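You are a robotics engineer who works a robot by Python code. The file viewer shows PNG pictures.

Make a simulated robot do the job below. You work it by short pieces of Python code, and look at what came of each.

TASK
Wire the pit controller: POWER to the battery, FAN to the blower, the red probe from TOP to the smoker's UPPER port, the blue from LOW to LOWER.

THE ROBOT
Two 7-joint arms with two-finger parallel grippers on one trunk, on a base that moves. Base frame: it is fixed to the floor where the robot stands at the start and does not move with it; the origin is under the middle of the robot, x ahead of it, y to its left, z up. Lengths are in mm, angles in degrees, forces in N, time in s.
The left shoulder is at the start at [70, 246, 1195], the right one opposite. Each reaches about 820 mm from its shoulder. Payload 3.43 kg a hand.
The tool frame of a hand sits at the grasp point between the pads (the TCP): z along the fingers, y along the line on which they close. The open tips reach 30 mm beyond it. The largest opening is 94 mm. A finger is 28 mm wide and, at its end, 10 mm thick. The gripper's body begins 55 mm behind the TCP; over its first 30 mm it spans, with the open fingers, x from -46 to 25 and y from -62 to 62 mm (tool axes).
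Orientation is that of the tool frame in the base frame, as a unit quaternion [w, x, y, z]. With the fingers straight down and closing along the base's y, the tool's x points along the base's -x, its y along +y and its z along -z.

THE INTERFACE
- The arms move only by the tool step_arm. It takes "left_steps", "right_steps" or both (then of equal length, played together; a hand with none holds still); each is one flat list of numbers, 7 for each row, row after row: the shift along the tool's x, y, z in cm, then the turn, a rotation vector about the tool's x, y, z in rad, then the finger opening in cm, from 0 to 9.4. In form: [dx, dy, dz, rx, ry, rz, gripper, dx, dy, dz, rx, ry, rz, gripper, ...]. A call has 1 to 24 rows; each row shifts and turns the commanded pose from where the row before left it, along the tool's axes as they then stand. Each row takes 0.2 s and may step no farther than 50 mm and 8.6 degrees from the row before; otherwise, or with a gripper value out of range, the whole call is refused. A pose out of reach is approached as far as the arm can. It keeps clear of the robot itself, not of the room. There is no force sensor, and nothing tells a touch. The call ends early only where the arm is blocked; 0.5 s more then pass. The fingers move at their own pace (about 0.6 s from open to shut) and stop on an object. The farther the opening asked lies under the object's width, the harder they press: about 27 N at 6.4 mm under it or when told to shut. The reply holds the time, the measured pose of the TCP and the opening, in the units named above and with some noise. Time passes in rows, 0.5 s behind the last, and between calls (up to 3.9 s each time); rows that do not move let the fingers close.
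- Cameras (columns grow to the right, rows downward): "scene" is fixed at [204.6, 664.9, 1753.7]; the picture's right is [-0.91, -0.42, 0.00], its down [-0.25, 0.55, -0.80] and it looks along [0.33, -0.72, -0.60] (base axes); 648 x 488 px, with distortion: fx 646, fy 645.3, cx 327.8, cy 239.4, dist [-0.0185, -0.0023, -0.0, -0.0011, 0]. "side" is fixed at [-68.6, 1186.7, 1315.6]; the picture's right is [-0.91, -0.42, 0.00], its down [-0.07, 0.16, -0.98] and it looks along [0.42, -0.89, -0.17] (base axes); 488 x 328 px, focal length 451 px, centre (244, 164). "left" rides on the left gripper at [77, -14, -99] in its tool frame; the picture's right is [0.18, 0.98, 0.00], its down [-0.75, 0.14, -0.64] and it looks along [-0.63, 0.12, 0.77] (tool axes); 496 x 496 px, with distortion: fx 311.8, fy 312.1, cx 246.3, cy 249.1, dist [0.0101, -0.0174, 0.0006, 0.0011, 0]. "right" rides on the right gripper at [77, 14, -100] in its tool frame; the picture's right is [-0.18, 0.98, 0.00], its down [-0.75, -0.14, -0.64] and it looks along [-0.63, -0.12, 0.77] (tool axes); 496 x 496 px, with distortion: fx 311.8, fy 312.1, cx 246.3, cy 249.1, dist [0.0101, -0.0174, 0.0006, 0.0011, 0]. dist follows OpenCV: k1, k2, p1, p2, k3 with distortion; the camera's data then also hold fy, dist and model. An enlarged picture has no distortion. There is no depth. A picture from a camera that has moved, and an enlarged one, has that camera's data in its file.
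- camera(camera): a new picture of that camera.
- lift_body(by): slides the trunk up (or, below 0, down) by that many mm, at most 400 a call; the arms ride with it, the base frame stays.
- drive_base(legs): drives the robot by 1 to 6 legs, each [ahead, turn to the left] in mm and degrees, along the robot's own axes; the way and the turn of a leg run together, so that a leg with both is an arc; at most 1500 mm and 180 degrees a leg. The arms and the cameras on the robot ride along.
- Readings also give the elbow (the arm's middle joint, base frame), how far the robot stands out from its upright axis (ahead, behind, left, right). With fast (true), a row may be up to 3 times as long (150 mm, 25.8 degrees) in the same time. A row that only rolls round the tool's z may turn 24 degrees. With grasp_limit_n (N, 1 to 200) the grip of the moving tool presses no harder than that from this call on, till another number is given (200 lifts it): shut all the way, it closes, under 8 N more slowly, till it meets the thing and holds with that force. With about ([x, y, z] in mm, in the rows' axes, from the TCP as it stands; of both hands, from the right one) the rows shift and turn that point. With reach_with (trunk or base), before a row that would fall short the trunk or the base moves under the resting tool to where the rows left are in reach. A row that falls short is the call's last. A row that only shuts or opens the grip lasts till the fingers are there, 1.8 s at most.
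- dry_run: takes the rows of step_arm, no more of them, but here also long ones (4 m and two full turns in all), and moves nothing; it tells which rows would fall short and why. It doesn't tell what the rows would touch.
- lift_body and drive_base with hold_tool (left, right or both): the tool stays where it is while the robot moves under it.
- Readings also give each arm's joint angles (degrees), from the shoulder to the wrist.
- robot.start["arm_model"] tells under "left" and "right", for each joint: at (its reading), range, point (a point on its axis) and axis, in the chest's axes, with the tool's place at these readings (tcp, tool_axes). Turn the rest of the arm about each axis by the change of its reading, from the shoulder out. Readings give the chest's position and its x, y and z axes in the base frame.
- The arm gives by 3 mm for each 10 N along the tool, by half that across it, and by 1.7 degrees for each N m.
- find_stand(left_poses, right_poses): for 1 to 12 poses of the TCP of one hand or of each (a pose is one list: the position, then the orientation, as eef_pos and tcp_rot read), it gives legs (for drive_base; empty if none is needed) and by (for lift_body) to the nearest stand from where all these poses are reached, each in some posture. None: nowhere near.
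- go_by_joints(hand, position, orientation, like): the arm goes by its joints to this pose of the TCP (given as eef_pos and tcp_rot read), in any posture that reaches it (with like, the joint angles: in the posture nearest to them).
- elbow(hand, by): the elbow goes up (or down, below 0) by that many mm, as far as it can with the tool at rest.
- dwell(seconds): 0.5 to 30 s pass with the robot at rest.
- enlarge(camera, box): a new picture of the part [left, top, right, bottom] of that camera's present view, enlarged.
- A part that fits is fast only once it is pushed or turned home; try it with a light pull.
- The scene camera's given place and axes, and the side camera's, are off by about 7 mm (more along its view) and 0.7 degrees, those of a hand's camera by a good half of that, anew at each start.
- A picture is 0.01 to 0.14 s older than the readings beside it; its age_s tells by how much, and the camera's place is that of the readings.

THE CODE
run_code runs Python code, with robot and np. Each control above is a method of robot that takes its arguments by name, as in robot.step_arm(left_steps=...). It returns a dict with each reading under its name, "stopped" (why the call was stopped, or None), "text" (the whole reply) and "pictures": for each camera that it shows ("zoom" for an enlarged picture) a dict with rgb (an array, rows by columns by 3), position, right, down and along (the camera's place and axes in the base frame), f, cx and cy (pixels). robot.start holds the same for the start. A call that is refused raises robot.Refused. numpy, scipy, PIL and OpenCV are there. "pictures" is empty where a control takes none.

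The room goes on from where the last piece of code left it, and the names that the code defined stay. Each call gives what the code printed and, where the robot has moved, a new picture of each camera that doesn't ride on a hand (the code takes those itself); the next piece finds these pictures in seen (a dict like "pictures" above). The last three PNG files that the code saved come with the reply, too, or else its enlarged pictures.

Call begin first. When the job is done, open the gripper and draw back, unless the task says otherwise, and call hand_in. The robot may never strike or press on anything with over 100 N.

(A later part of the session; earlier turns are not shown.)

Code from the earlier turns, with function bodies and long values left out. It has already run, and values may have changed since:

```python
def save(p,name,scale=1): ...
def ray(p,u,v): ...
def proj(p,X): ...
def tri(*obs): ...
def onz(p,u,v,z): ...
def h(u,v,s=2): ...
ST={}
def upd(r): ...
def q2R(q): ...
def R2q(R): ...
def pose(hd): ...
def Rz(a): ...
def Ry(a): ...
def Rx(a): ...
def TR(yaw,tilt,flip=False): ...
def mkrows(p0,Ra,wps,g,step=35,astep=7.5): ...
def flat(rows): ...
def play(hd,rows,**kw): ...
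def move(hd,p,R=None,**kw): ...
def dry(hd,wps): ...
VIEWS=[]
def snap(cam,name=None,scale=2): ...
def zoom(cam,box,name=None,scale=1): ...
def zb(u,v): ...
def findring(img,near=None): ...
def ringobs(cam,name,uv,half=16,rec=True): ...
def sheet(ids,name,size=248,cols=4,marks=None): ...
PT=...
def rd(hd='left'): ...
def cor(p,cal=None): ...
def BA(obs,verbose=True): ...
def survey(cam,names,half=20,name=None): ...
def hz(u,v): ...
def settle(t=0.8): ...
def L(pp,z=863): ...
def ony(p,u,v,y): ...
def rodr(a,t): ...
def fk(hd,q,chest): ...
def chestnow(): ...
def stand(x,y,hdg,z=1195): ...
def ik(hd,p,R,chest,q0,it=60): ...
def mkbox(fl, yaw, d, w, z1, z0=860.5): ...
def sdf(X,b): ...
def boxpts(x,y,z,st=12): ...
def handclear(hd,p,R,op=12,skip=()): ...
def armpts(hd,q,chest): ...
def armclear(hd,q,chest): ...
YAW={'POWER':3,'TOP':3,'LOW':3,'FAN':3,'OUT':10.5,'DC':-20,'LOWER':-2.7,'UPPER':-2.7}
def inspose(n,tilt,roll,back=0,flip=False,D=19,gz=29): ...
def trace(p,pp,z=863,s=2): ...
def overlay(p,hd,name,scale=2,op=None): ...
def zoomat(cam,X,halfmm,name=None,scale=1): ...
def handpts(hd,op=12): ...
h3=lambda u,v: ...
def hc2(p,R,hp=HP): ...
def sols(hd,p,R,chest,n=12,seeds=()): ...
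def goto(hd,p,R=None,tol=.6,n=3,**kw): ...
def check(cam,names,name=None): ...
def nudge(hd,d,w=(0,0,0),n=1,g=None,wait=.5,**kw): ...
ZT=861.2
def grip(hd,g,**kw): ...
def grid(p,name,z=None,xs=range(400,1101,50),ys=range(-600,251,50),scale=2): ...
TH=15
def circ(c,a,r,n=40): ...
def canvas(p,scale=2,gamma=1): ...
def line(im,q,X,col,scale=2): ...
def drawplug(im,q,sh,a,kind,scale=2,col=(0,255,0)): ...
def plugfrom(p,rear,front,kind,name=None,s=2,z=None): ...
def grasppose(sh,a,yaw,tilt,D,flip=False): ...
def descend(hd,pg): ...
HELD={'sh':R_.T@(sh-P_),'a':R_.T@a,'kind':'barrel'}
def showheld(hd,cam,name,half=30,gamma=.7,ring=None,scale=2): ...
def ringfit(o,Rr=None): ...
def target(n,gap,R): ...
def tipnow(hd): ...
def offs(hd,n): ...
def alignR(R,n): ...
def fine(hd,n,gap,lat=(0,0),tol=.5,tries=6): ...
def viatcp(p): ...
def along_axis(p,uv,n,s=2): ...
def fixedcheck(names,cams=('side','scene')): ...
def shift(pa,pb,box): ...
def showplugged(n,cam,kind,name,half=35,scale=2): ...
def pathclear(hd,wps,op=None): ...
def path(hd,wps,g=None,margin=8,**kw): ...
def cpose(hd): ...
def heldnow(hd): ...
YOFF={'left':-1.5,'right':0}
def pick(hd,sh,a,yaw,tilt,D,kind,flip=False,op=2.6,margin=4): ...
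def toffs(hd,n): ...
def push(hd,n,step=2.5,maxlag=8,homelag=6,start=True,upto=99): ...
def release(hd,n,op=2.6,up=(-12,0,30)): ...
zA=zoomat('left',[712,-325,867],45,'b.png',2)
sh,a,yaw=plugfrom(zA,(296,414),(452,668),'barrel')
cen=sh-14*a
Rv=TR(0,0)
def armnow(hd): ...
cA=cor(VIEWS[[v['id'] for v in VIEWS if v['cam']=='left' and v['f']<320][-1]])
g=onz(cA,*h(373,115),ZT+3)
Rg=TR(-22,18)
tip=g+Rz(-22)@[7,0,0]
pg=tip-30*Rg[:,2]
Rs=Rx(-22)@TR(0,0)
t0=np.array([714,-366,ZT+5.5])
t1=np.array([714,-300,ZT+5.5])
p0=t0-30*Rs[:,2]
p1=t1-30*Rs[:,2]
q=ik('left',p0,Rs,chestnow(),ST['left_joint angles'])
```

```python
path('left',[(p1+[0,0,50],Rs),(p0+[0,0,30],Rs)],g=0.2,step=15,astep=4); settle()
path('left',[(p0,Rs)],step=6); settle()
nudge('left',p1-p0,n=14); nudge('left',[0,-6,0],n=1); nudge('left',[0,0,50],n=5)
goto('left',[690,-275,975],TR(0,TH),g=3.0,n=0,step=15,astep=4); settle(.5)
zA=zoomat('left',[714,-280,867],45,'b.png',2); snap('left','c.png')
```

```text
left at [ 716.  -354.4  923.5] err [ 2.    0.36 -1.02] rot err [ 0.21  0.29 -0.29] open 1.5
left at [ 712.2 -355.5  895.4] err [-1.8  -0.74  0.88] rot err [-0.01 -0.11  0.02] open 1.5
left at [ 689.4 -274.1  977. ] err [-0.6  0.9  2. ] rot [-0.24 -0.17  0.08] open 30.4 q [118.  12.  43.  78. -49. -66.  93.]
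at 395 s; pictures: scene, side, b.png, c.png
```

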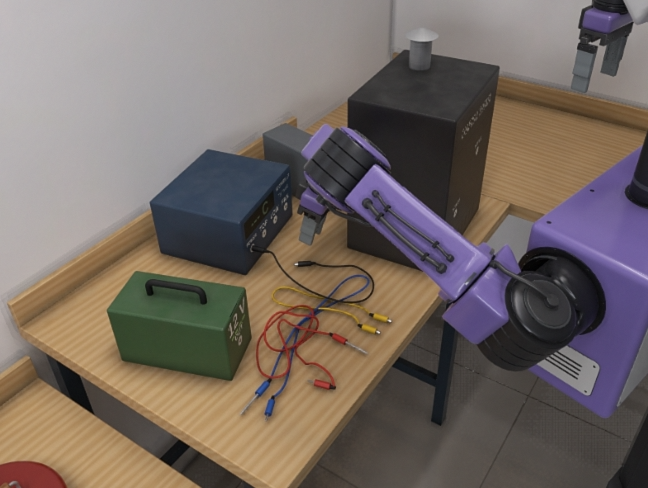

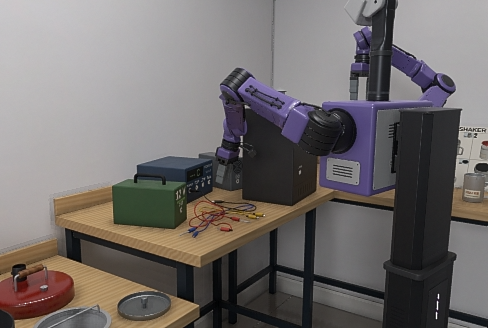

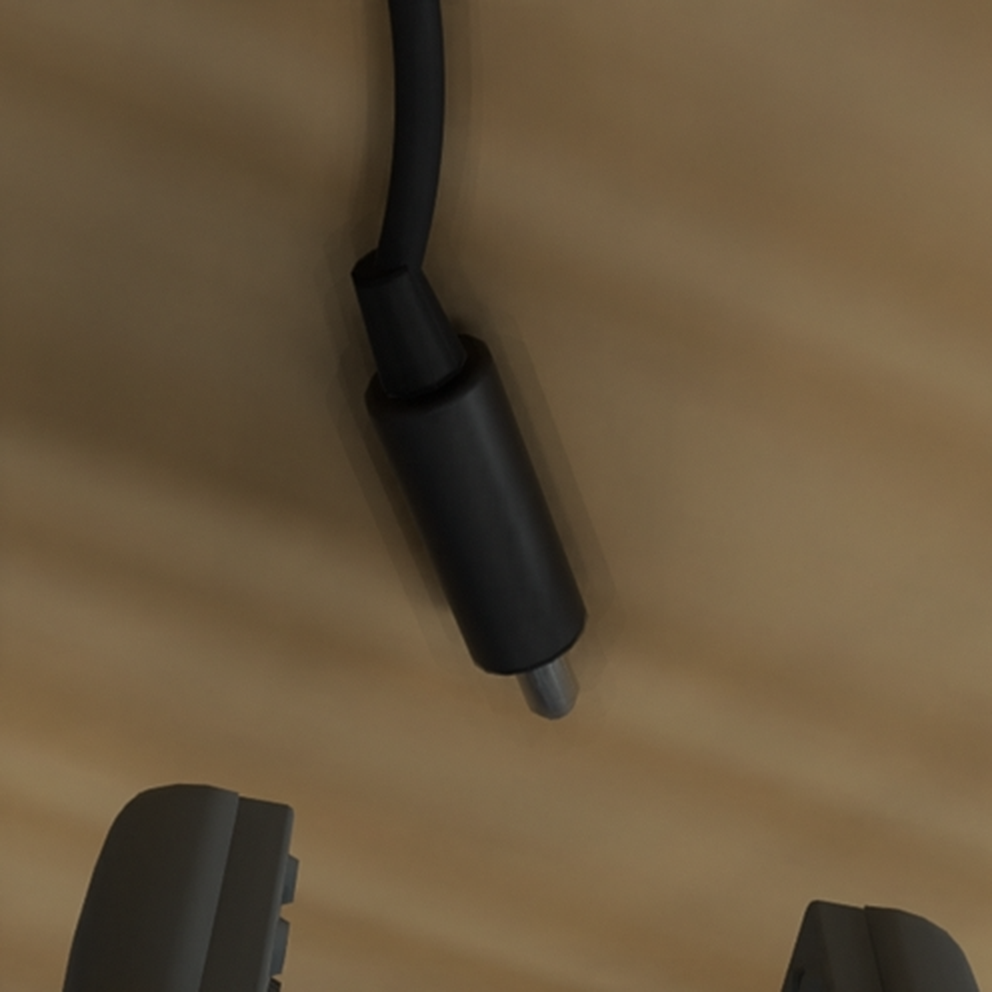

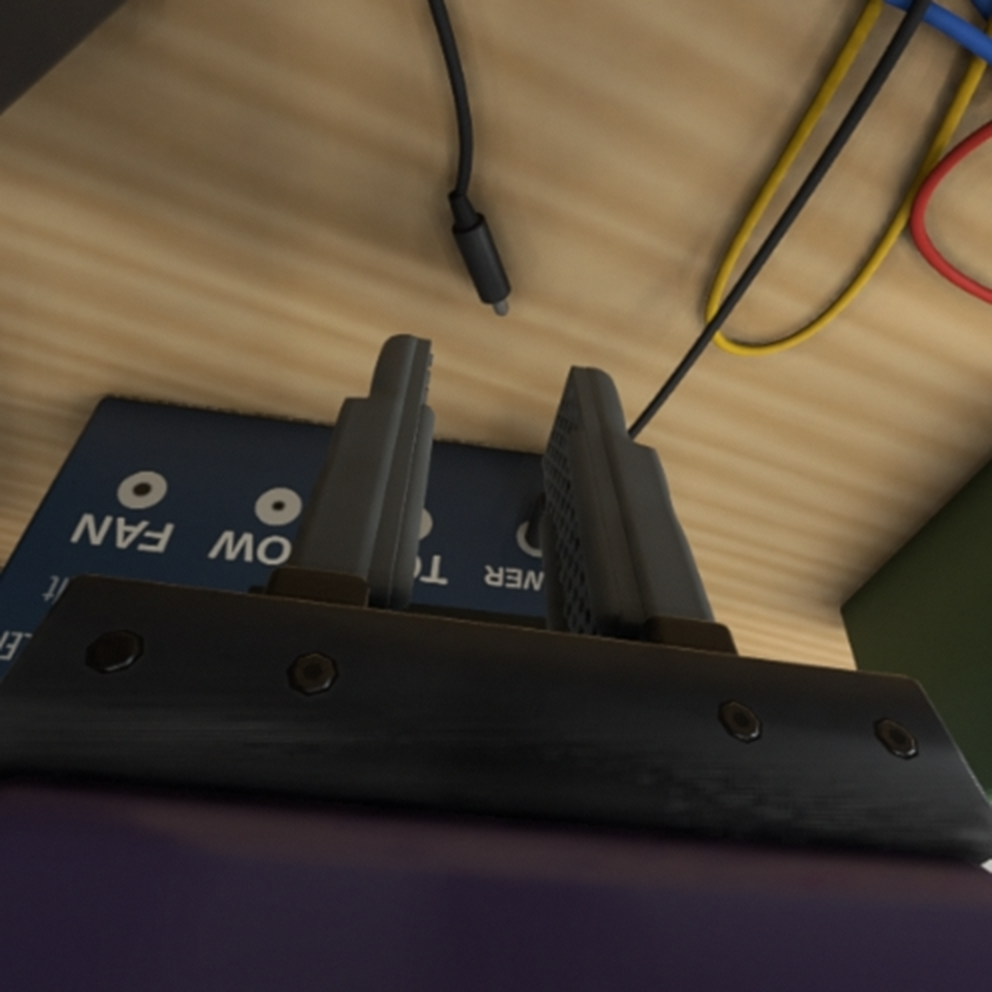

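```python
sh,a,yaw=plugfrom(zA,(428,372),(530,634),'barrel')
pg,Rg=grasppose(sh,a,yaw,TH,17); print(hc2(pg,Rg,handpts('left',26)))
pick('left',sh,a,yaw,TH,17,'barrel')
nudge('left',[0,5,40],n=4)
Ri=alignR(TR(YAW['OUT'],TH),'OUT')
path('left',[([660,-220,1080],Ri),([640,-130,1170],Ri)],step=15); settle(1)
zoom('side',[165,130,275,240],'a.png',2.5)
path('left',[([650,-70,1090],Ri),([630,-35,1010],Ri)],step=12); settle(1)
zoom('side',[165,150,265,240],'b.png',2.5); check('left',['OUT']); snap('left','c.png')
```

```text
shoulder [ 727.61 -274.25  867.2 ] yaw 29.5 len 27.9
{'finger': (0.9, 'table'), 'body': (37.3, 'smoker'), 'neck': (32.0, 'smoker'), 'cam': (-6.3, 'smoker'), 'wrist': (8.1, 'smoker')}
Traceback (most recent call last):
  File "code60", line 11, in pick
    goto(hd,pg+[0,0,16],Rg,g=op,n=1,tol=1.2,step=15,margin=margin)
    ~~~~^^^^^^^^^^^^^^^^^^^^^^^^^^^^^^^^^^^^^^^^^^^^^^^^^^^^^^^^^^
  File "code24", line 5, in goto
    r=move(hd,p,R,quiet=True,**kw); settle(.5)
  File "code4", line 47, in move
    def move(hd,p,R=None,**kw): return path(hd,[(p,R)],**kw)
                                       ~~~~^^^^^^^^^^^^^^^^^
  File "code59", line 17, in path
    if bad: raise RuntimeError(f'too close {bad}')
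            ^^^^^^^^^^^^^^^^^^^^^^^^^^^^^^^^^^^^^^
RuntimeError: too close {'cam': (-5.1, 'smoker')}
at 395 s; pictures: none, as the robot has not moved
```

```python
cen=sh-14*a
for yw in(24,21,18):
    for tl in(8,10,12):
        a2=Rz(yw)[:,0]; pg,Rg=grasppose(cen+14*a2,a2,yw,tl,17); q=ik('left',pg,Rg,chestnow(),ST['left_joint angles'])
        print(yw,tl,hc2(pg-Rg[:,1]*YOFF['left'],Rg,handpts('left',26)),q is not None and armclear('left',q,chestnow()))
Rt=TR(YAW['OUT'],9); pt_=PT['OUT']-Rz(YAW['OUT'])[:,0]*17-Rt[:,2]*27; print(hc2(pt_,Rt))
```

```text
24 8 {'finger': (0.9, 'table'), 'body': (48.3, 'smoker'), 'neck': (51.4, 'smoker'), 'cam': (11.3, 'smoker'), 'wrist': (30.0, 'smoker')} (28.2, 'smoker')
24 10 {'finger': (0.9, 'table'), 'body': (43.9, 'smoker'), 'neck': (47.1, 'smoker'), 'cam': (9.4, 'smoker'), 'wrist': (24.8, 'smoker')} (24.8, 'smoker')
24 12 {'finger': (0.9, 'table'), 'body': (39.6, 'smoker'), 'neck': (43.1, 'smoker'), 'cam': (7.5, 'smoker'), 'wrist': (20.2, 'smoker')} (21.8, 'smoker')
21 8 {'finger': (0.9, 'table'), 'body': (46.3, 'smoker'), 'neck': (53.0, 'smoker'), 'cam': (16.5, 'smoker'), 'wrist': (31.3, 'smoker')} (29.8, 'smoker')
21 10 {'finger': (0.9, 'table'), 'body': (42.0, 'smoker'), 'neck': (48.9, 'smoker'), 'cam': (14.7, 'smoker'), 'wrist': (26.6, 'smoker')} (26.9, 'smoker')
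21 12 {'finger': (0.9, 'table'), 'body': (37.9, 'smoker'), 'neck': (44.3, 'smoker'), 'cam': (13.0, 'smoker'), 'wrist': (22.3, 'smoker')} (24.3, 'smoker')
18 8 {'finger': (0.9, 'table'), 'body': (44.7, 'smoker'), 'neck': (54.5, 'smoker'), 'cam': (21.8, 'smoker'), 'wrist': (32.7, 'smoker')} (31.5, 'smoker')
18 10 {'finger': (0.9, 'table'), 'body': (40.6, 'smoker'), 'neck': (49.9, 'smoker'), 'cam': (20.2, 'smoker'), 'wrist': (28.4, 'smoker')} (29.0, 'smoker')
18 12 {'finger': (0.9, 'table'), 'body': (36.7, 'smoker'), 'neck': (45.9, 'smoker'), 'cam': (18.8, 'smoker'), 'wrist': (24.6, 'smoker')} (26.8, 'smoker')
{'finger': (4.4, 'batt'), 'body': (8.4, 'batt'), 'neck': (58.8, 'handle'), 'cam': (110.0, 'batt'), 'wrist': (86.8, 'handle')}
at 395 s; pictures: none, as the robot has not moved
```

```python
a2=Rz(23)[:,0]
pick('left',cen+14*a2,a2,23,10,17,'barrel')
nudge('left',[0,8,40],n=4)
Ri=alignR(TR(YAW['OUT'],10),'OUT')
path('left',[([660,-220,1080],Ri),([640,-130,1170],Ri)],step=15); settle(1)
zoom('side',[165,130,275,240],'a.png',2.5)
path('left',[([650,-70,1090],Ri),([630,-35,1010],Ri)],step=12); settle(1)
zoom('side',[165,150,265,240],'b.png',2.5); check('left',['OUT']); snap('left','c.png')
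```

```text
left at [ 706.4 -283.9  910.3] err [-0.88 -0.93  0.92] rot [-0.07 -0.43 -0.08] open 26.3 q [106.   3.  38.  60. -38. -69. 106.]
down [ 1.02 -0.63  0.12]
down [ 1.12 -0.83  0.02]
opening 10.7 [ 708.  -283.6  893.3]
{'sh': array([-17.65,  -1.5 ,  28.56]), 'a': array([-0.98,  0.  ,  0.18]), 'kind': 'barrel'}
left at [ 642.9 -129.6 1172.2] err [2.9 0.4 2.2] rot err [-0.3   0.04  0.3 ] open 10.7
left at [ 630.9  -32.6 1007.9] err [ 0.9  2.4 -2.1] rot err [ 0.2   0.2  -0.23] open 10.7
view 228 []
at 416 s; pictures: scene, side, a.png, b.png, c.png
```

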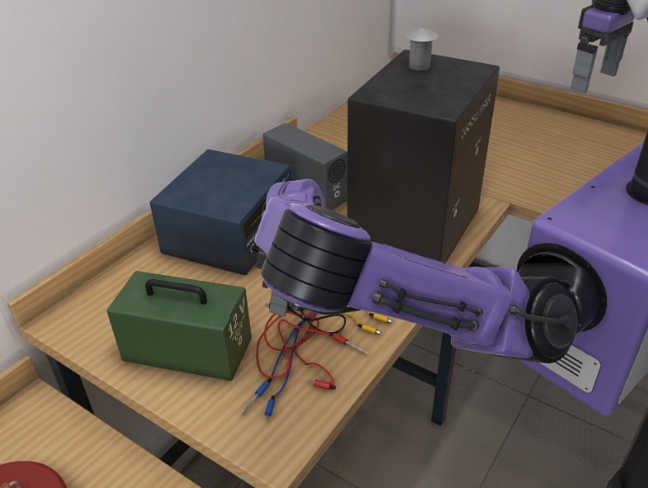

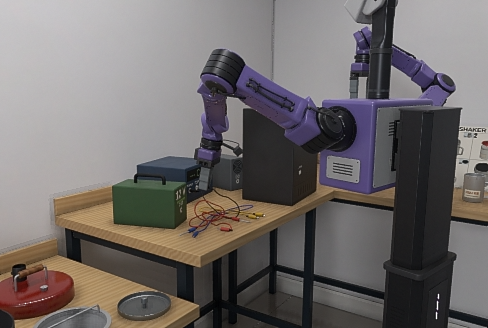

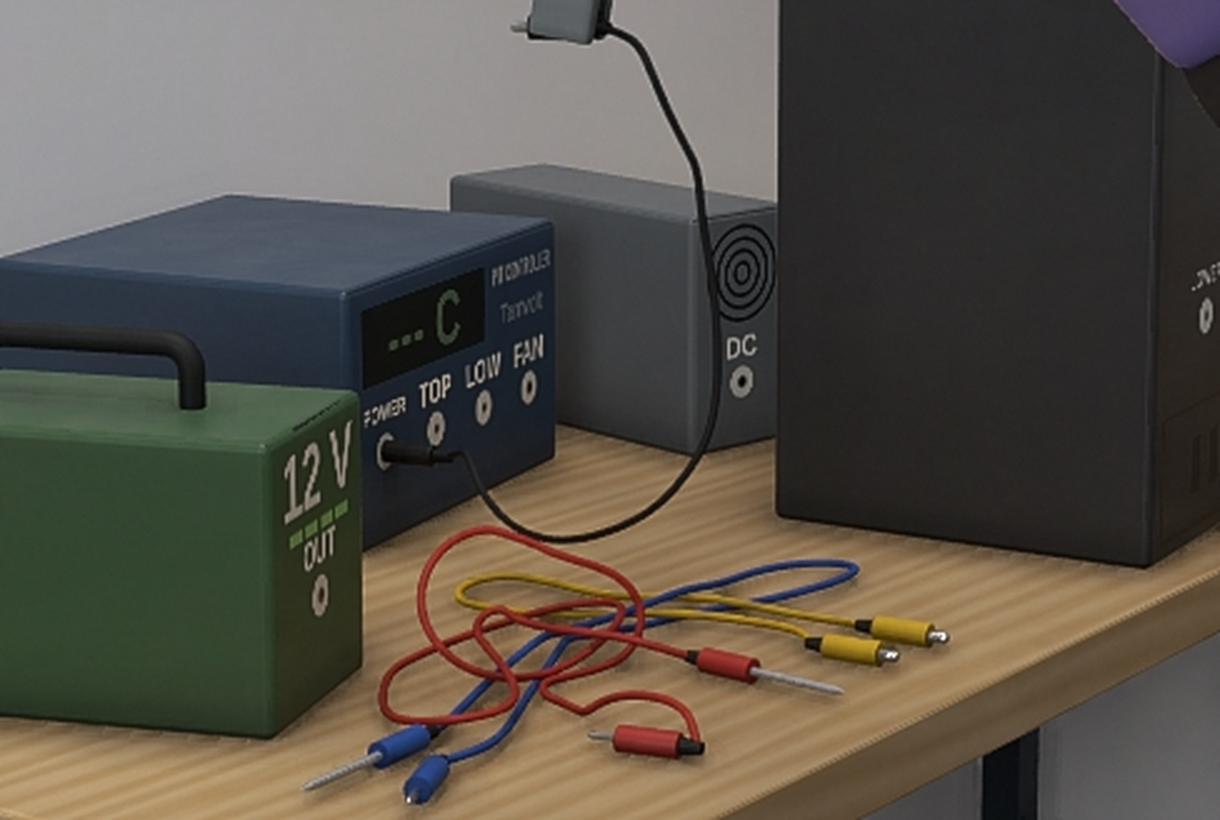

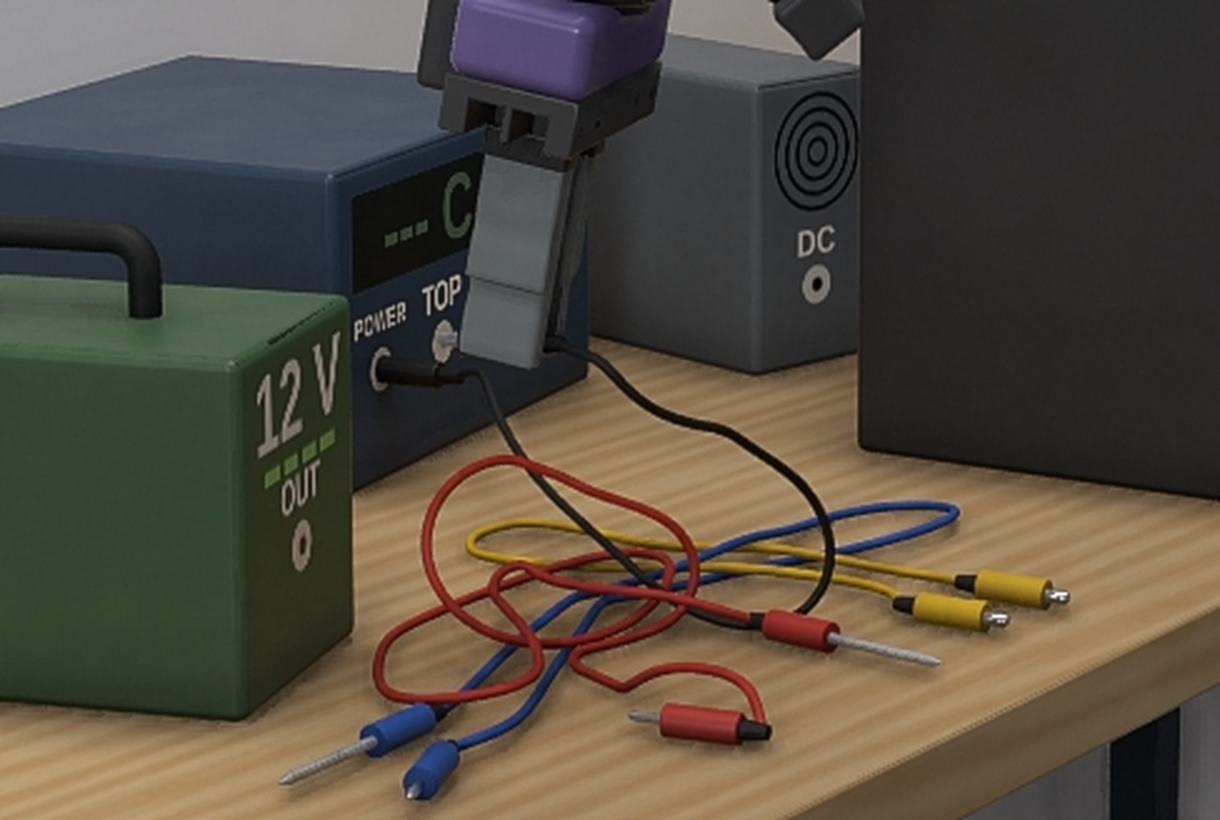

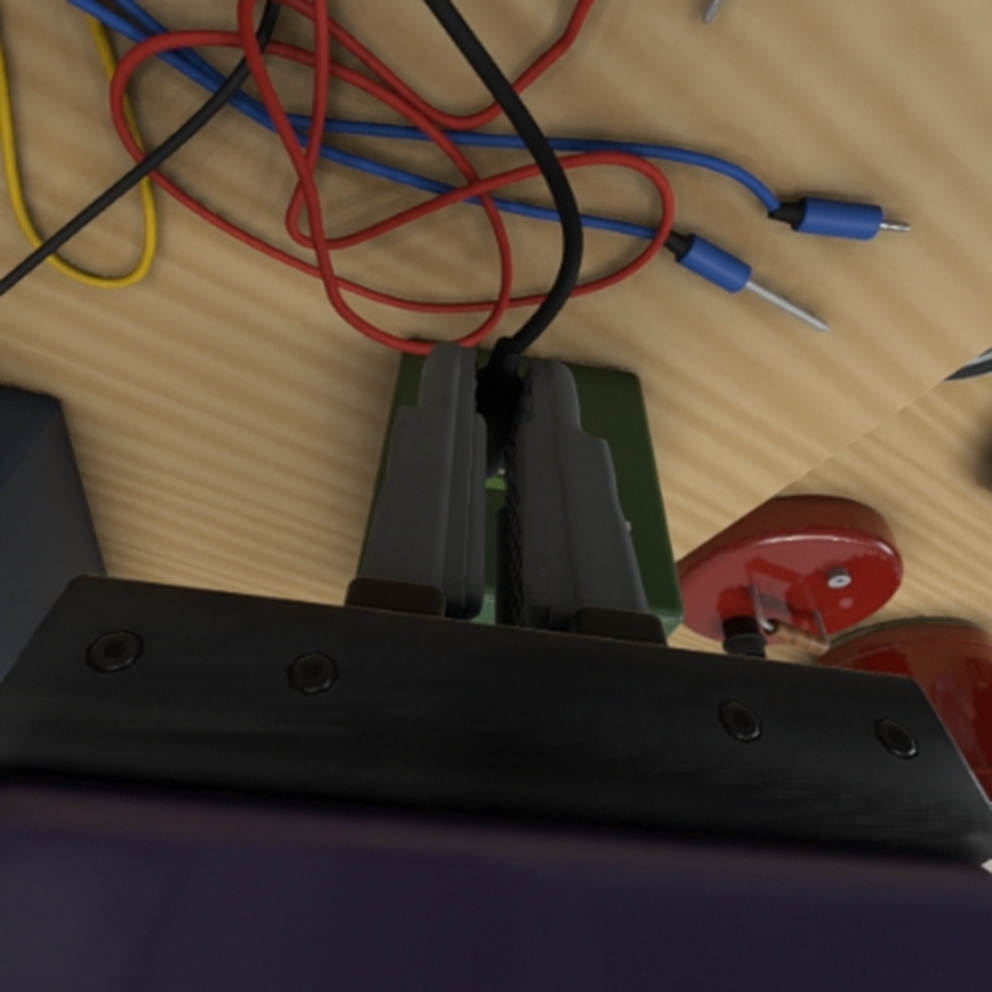

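```python
R70=TR(65,10)
dry('left',[([650,-80,1160],Ri),([740,-100,1150],R70),([760,-105,1040],R70)])
path('left',[([640,-50,1100],Ri),([660,-100,1200],Ri)],step=12); settle(1)
zoom('side',[165,130,275,240],'a.png',2)
path('left',[([760,-110,1180],R70)],step=12,astep=5); settle(1)
path('left',[([775,-105,1040],R70)],step=12); settle(1); print(ST['left_joint angles'])
zoom('side',[165,130,275,240],'b.png',2)
snap('left','c.png')
```

```text
every row is in reach
left at [ 658.4 -100.2 1198.9] err [-1.6 -0.2 -1.1] rot err [-0.36  0.03 -0.28] open 10.7
left at [ 758.9 -110.2 1180.8] err [-1.1 -0.2  0.8] rot err [ 0.55 -0.4  -0.02] open 10.7
left at [ 775.5 -104.5 1040.9] err [0.5 0.5 0.9] rot err [ 0.04 -0.06  0.24] open 10.7
[125.9, 16.7, 20.7, 65.3, -16.6, -80.8, 126.8]
at 429 s; pictures: scene, side, a.png, b.png, c.png
```

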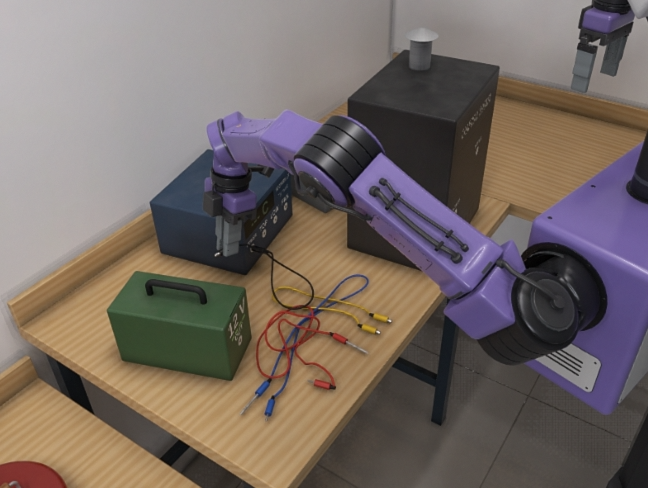

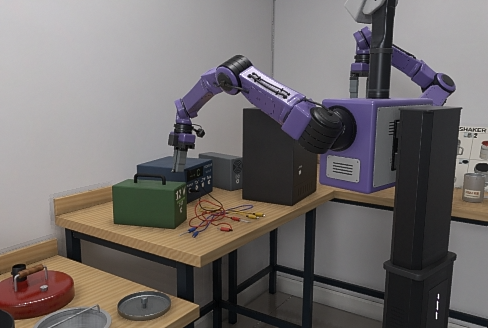

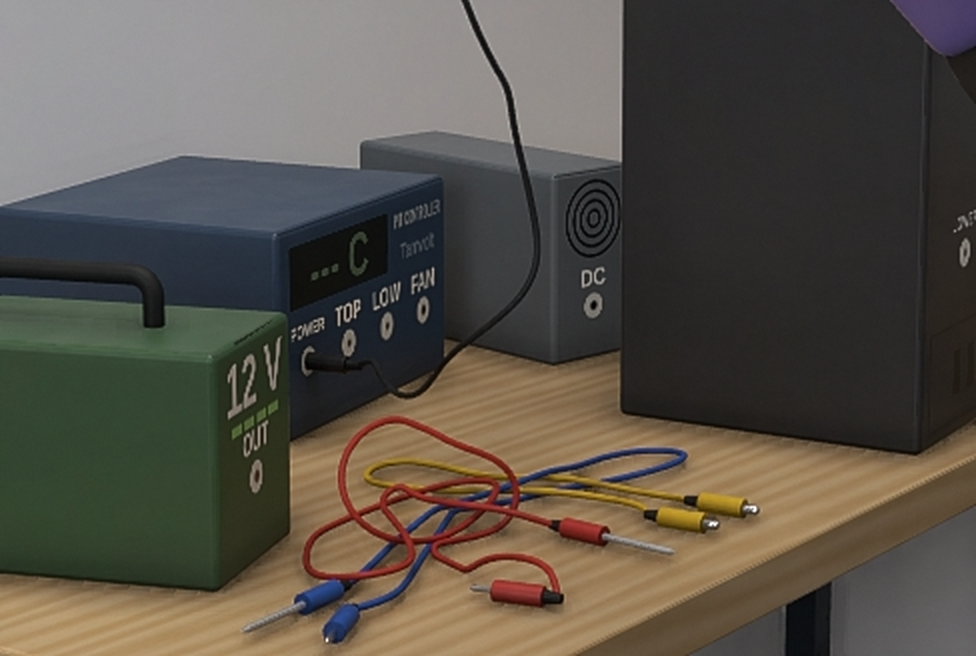

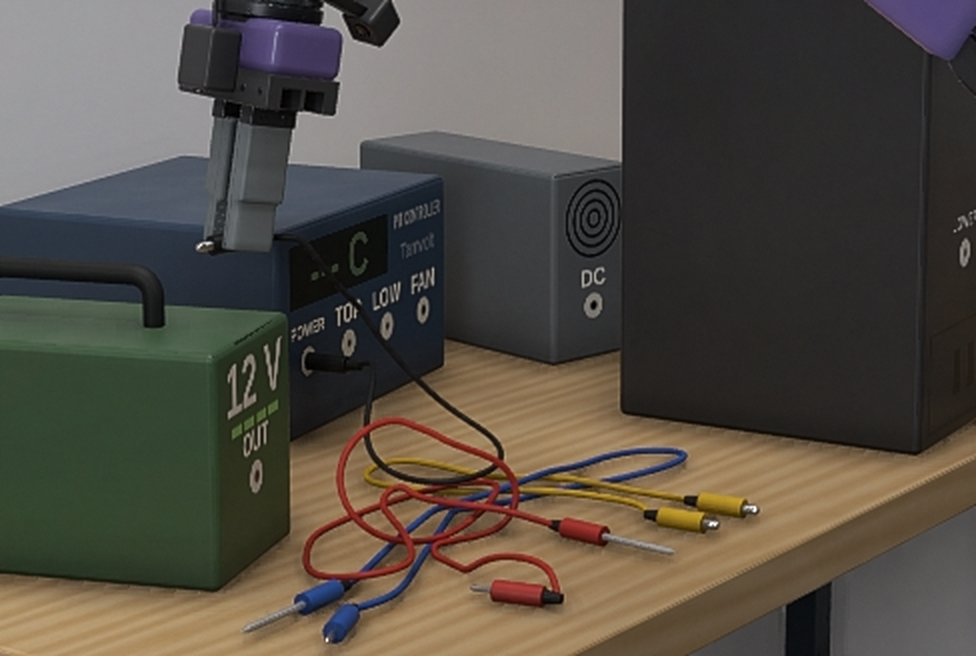

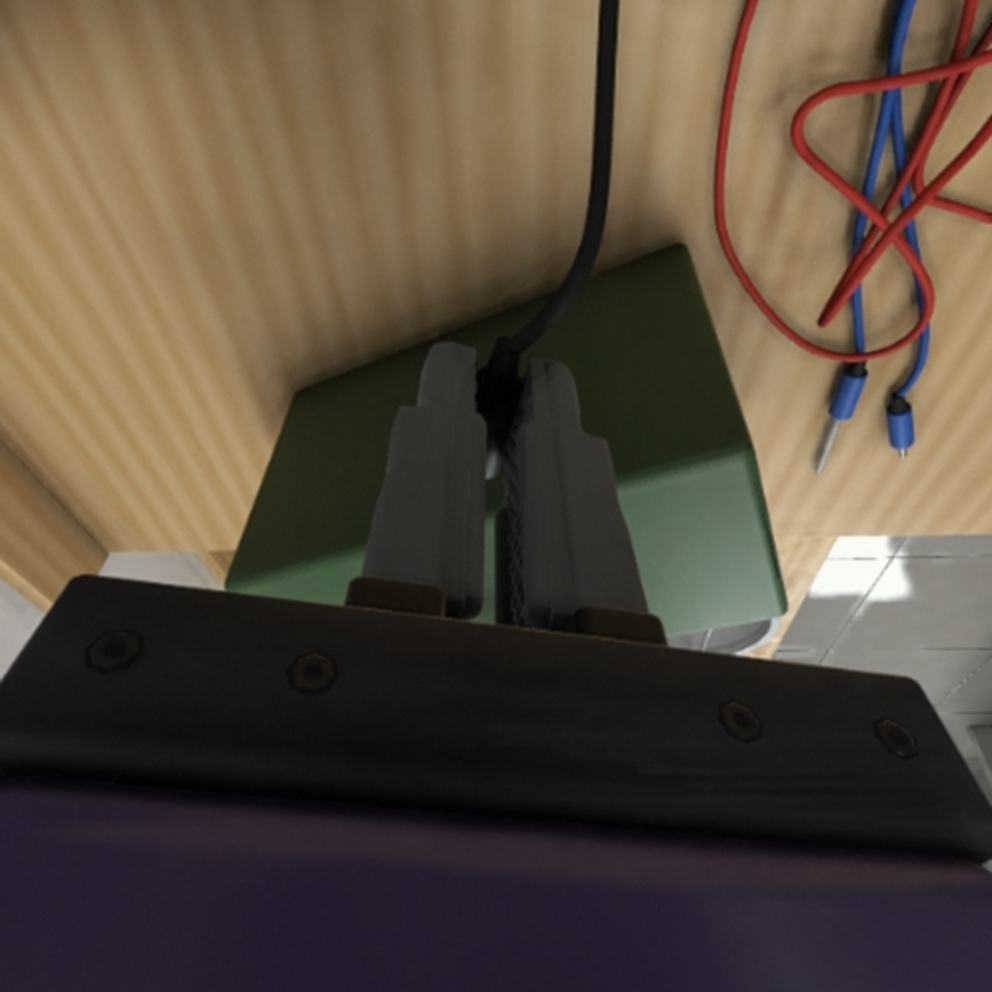

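```python
path('left',[([700,-70,1045],TR(40,10)),([660,-25,1030],Ri)],step=12,astep=4); settle()
zoom('side',[165,150,265,240],'a.png',2)
ob=[]
move('left',target('OUT',12,Ri)+[0,32,55],Ri,step=10); settle(1); ob+=check('left',['OUT'])
move('left',target('OUT',10,Ri)+[0,28,15],Ri,step=8); settle(1); ob+=check('left',['OUT'])
for o in ob: print(ringfit(o,9.05)-PT['OUT'])
zoom('side',[165,150,265,240],'b.png',2); snap('left','c.png')
```

```text
left at [ 660.6  -25.1 1030.5] err [ 0.6 -0.1  0.5] rot err [-0.31  0.15  0.3 ] open 10.6
left at [656.8  28.8 991.5] err [ 2.15 -0.6   0.66] rot err [ 0.01 -0.28 -0.25] open 10.7
view 235 [('OUT', [8.0, 10.0])]
    OUT miss mm [0.35 0.74 0.32]
left at [654.9  25.2 949.2] err [-1.72 -0.56 -1.64] rot err [ 0.01 -0.28 -0.25] open 10.7
view 237 []
[0.04 0.77 0.44]
at 439 s; pictures: scene, side, a.png, b.png, c.png
```

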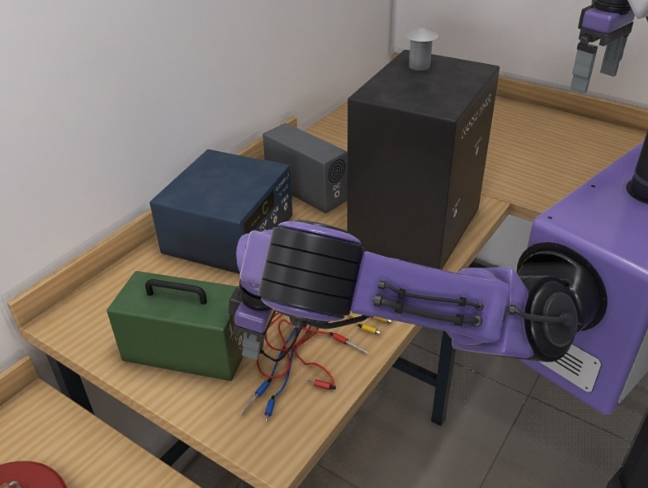

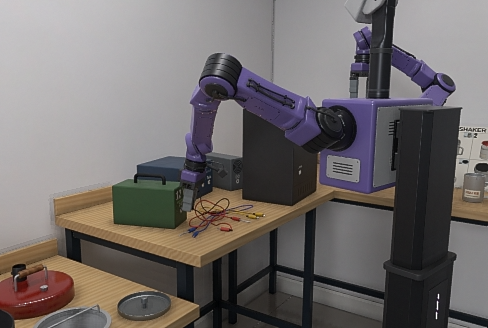

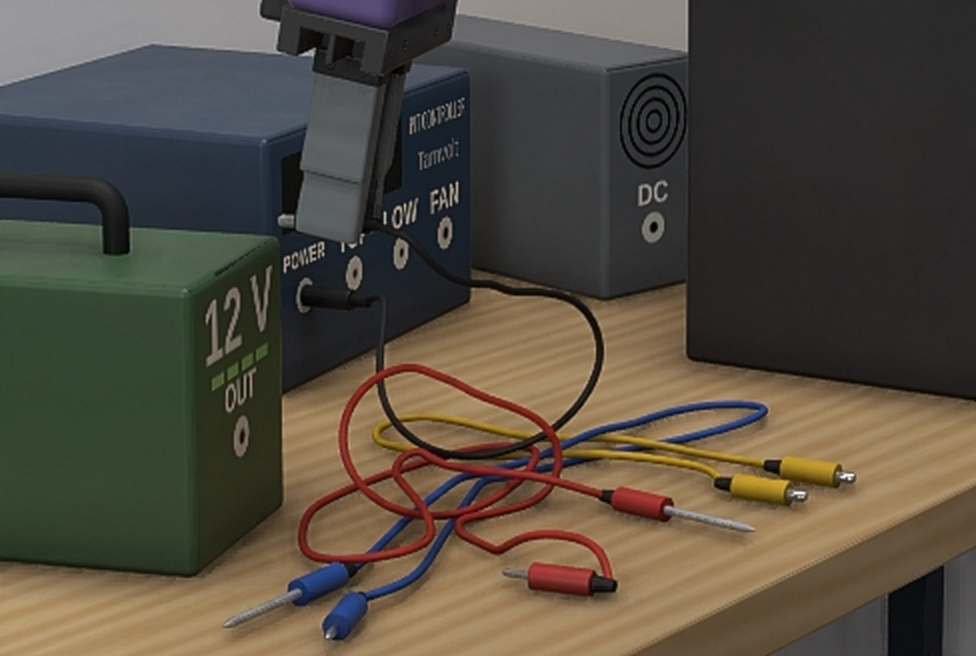

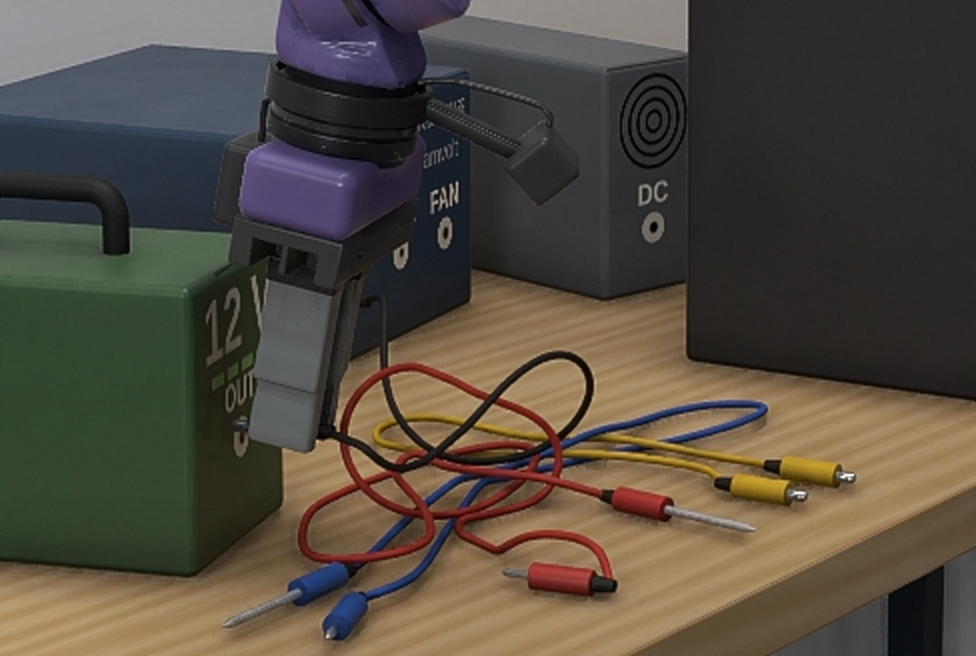

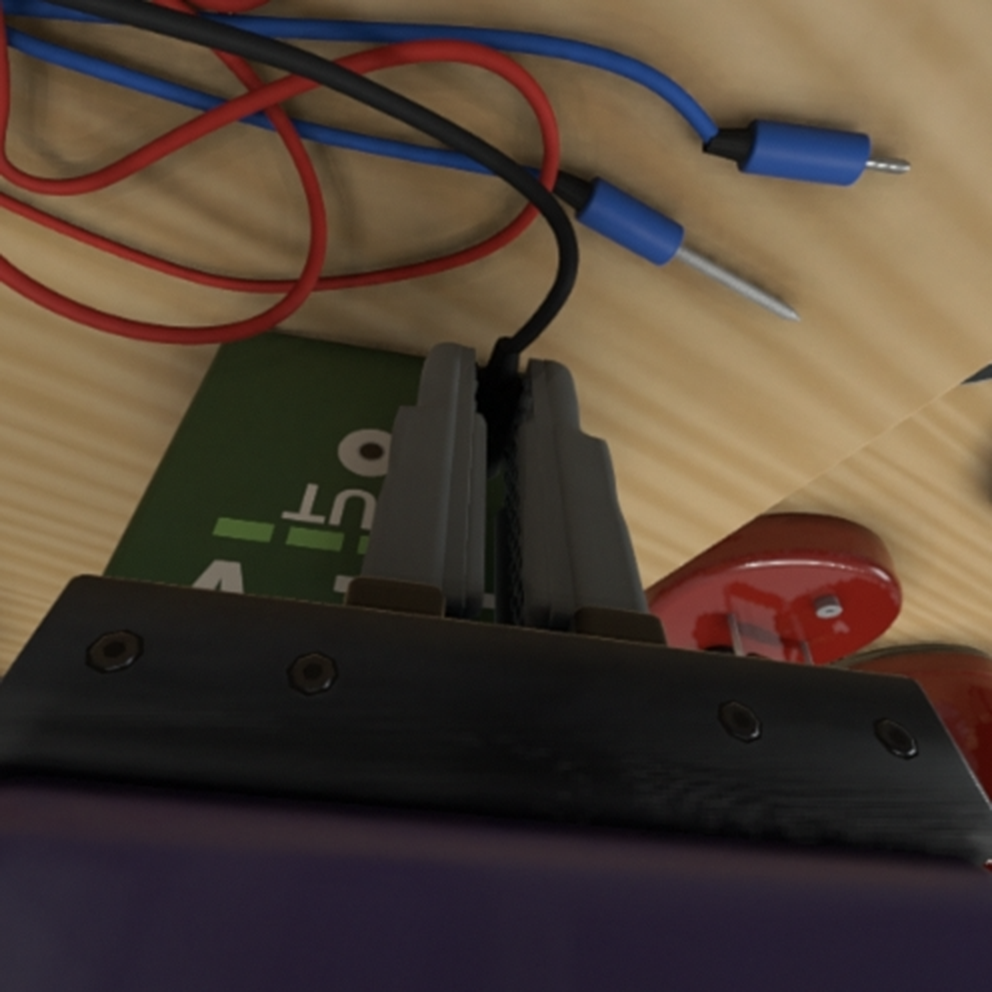

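```python
HELD['sh'][1]=-1.0
move('left',target('OUT',8,Ri),Ri,step=5,margin=4); settle(); fine('left','OUT',5,tries=4)
showheld('left','left','a.png',ring='OUT'); zq=showheld('left','scene','b.png',35,ring='OUT'); showheld('left','side','c.png',40,scale=3,ring='OUT')
```

```text
left at [658.1  -2.  936. ] err [-0.57  0.37  0.16] rot err [ 0.19  0.31 -0.22] open 10.7
offset (along,left,up) [-5.7   0.02  0.14] tries 3
at 445 s; pictures: scene, side, a.png, b.png, c.png
```

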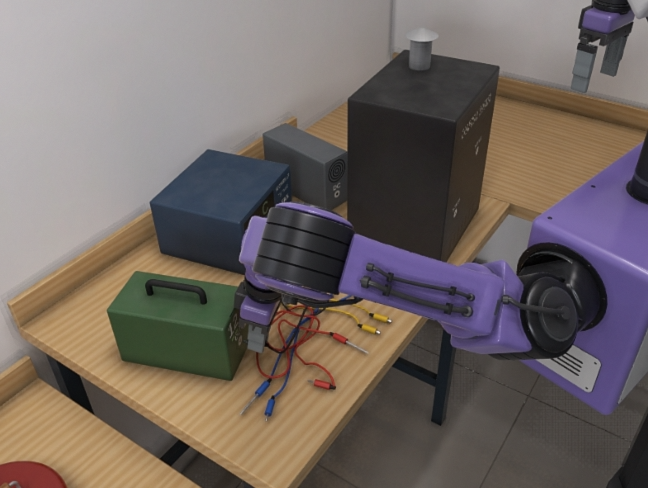

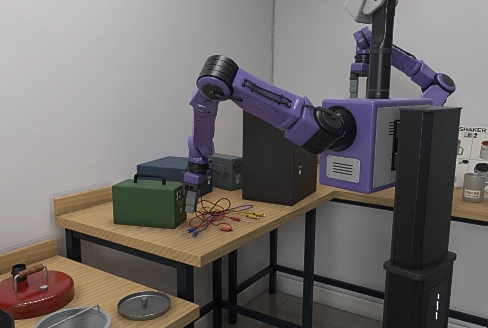

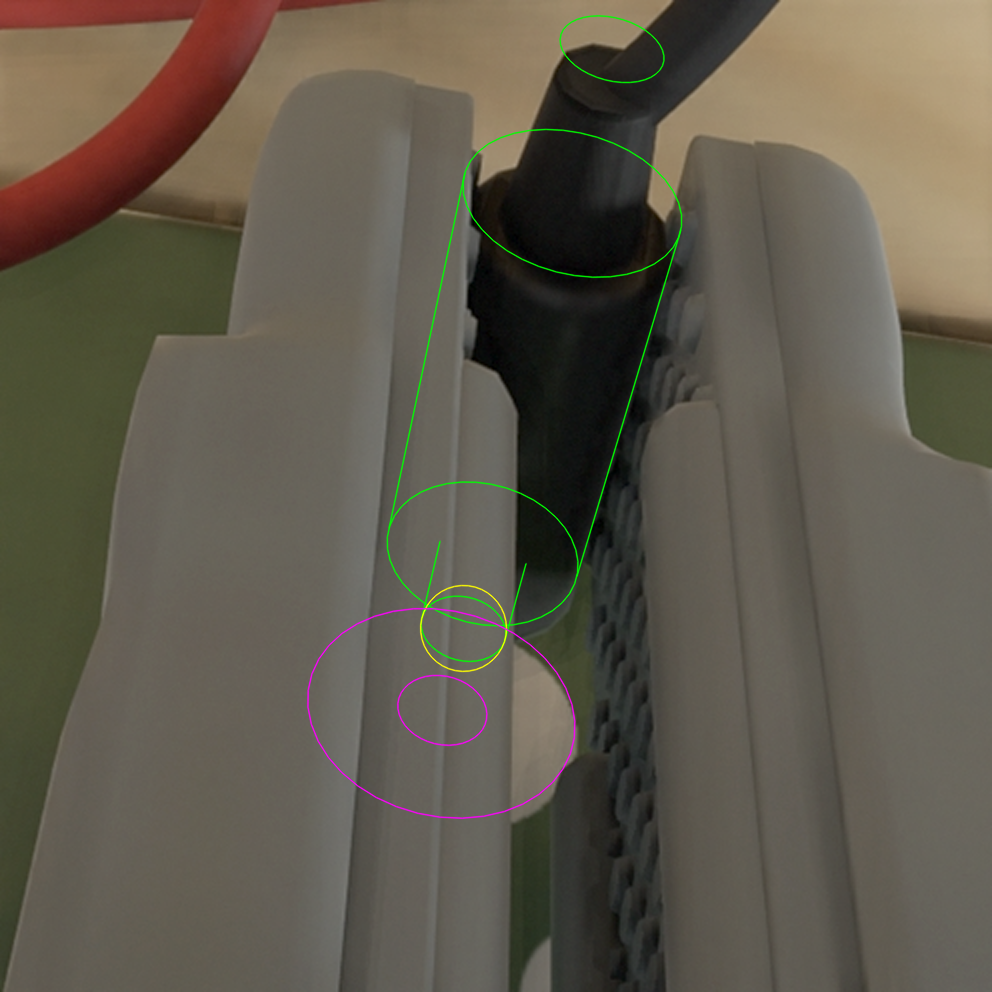

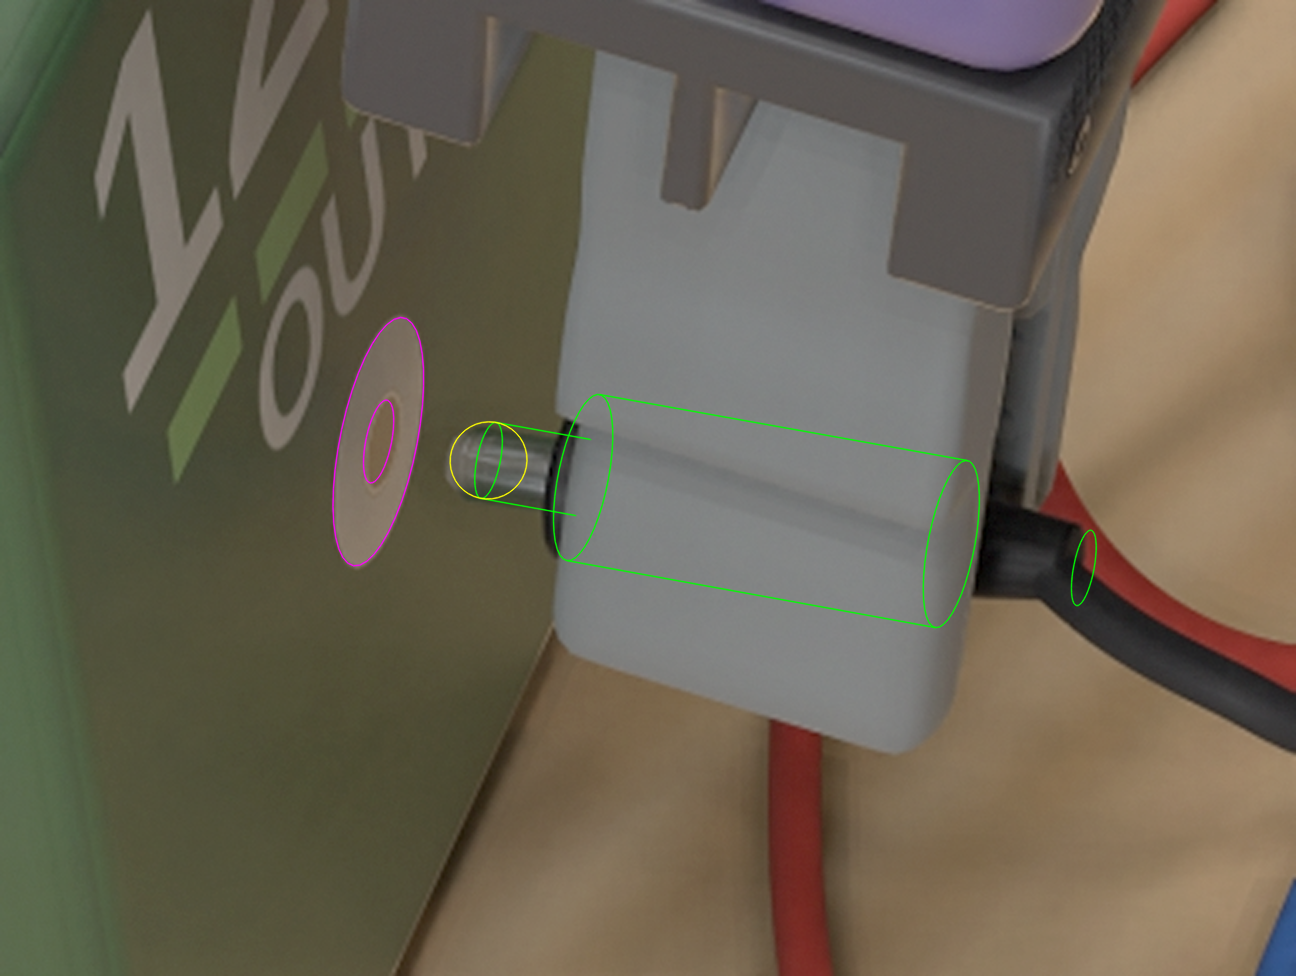

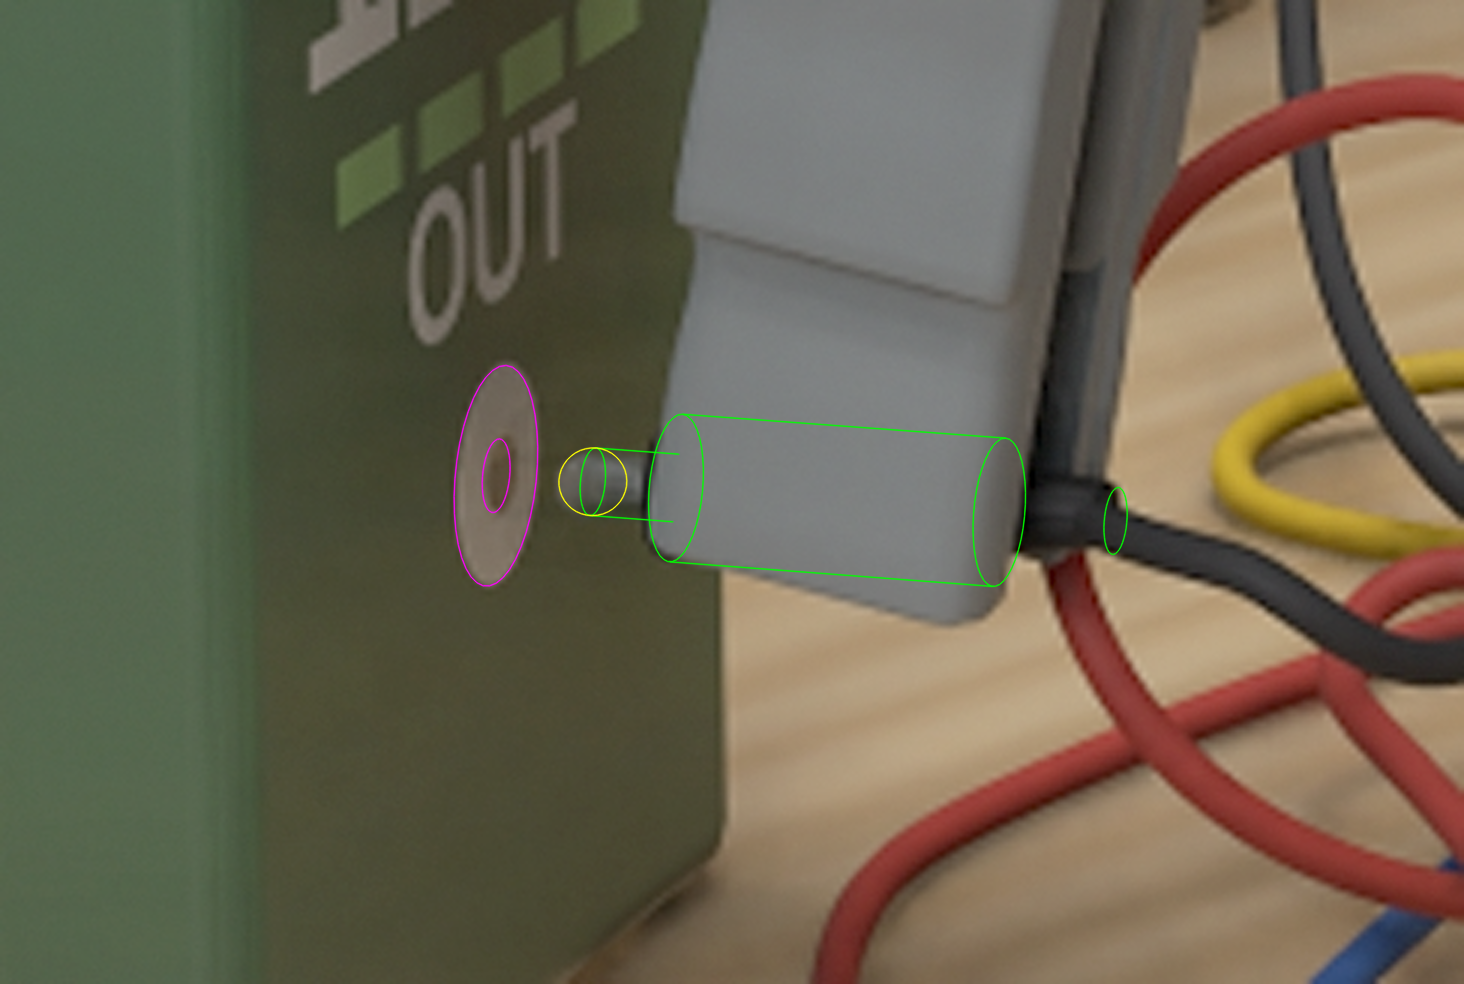

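```python
HELD['sh']+=.7*HELD['a']
nudge('left',[0,0,.4],wait=0)
push('left','OUT')
zq=showplugged('OUT','scene','barrel','a.png')
```

```text
cmd -2.4 depth -1.7 lag -0.7 [-1.53 -0.43 -0.06] [-1.9  -0.08  0.62] 10.7
cmd 0.1 depth 0.5 lag -0.5 [-0.07 -0.19  0.34] [ 1.15  0.51 -0.67] 10.7
cmd 2.6 depth 1.7 lag 0.9 [2.82 0.72 0.37] [ 0.58 -0.23 -1.12] 10.7
cmd 5.1 depth 4.1 lag 1.0 [ 4.44 -0.07  0.6 ] [ 3.73 -1.11  0.34] 10.7
cmd 7.6 depth 4.7 lag 2.9 [ 4.64 -0.89 -0.3 ] [ 4.76 -1.02  0.85] 10.7
cmd 10.1 depth 6.5 lag 3.5 [ 6.37 -0.67  0.33] [ 6.67  0.56 -0.83] 10.7
cmd 12.6 depth 9.8 lag 2.8 [ 9.91 -0.21 -0.17] [ 9.62 -0.7   0.22] 10.7
cmd 15.1 depth 11.0 lag 4.1 [11.32 -0.58  0.07] [10.65 -0.26  1.54] 10.7
cmd 17.6 depth 10.9 lag 6.7 [11.36 -0.59  0.1 ] [10.39 -0.05  0.86] 10.7
at 456 s; pictures: scene, side, a.png
```

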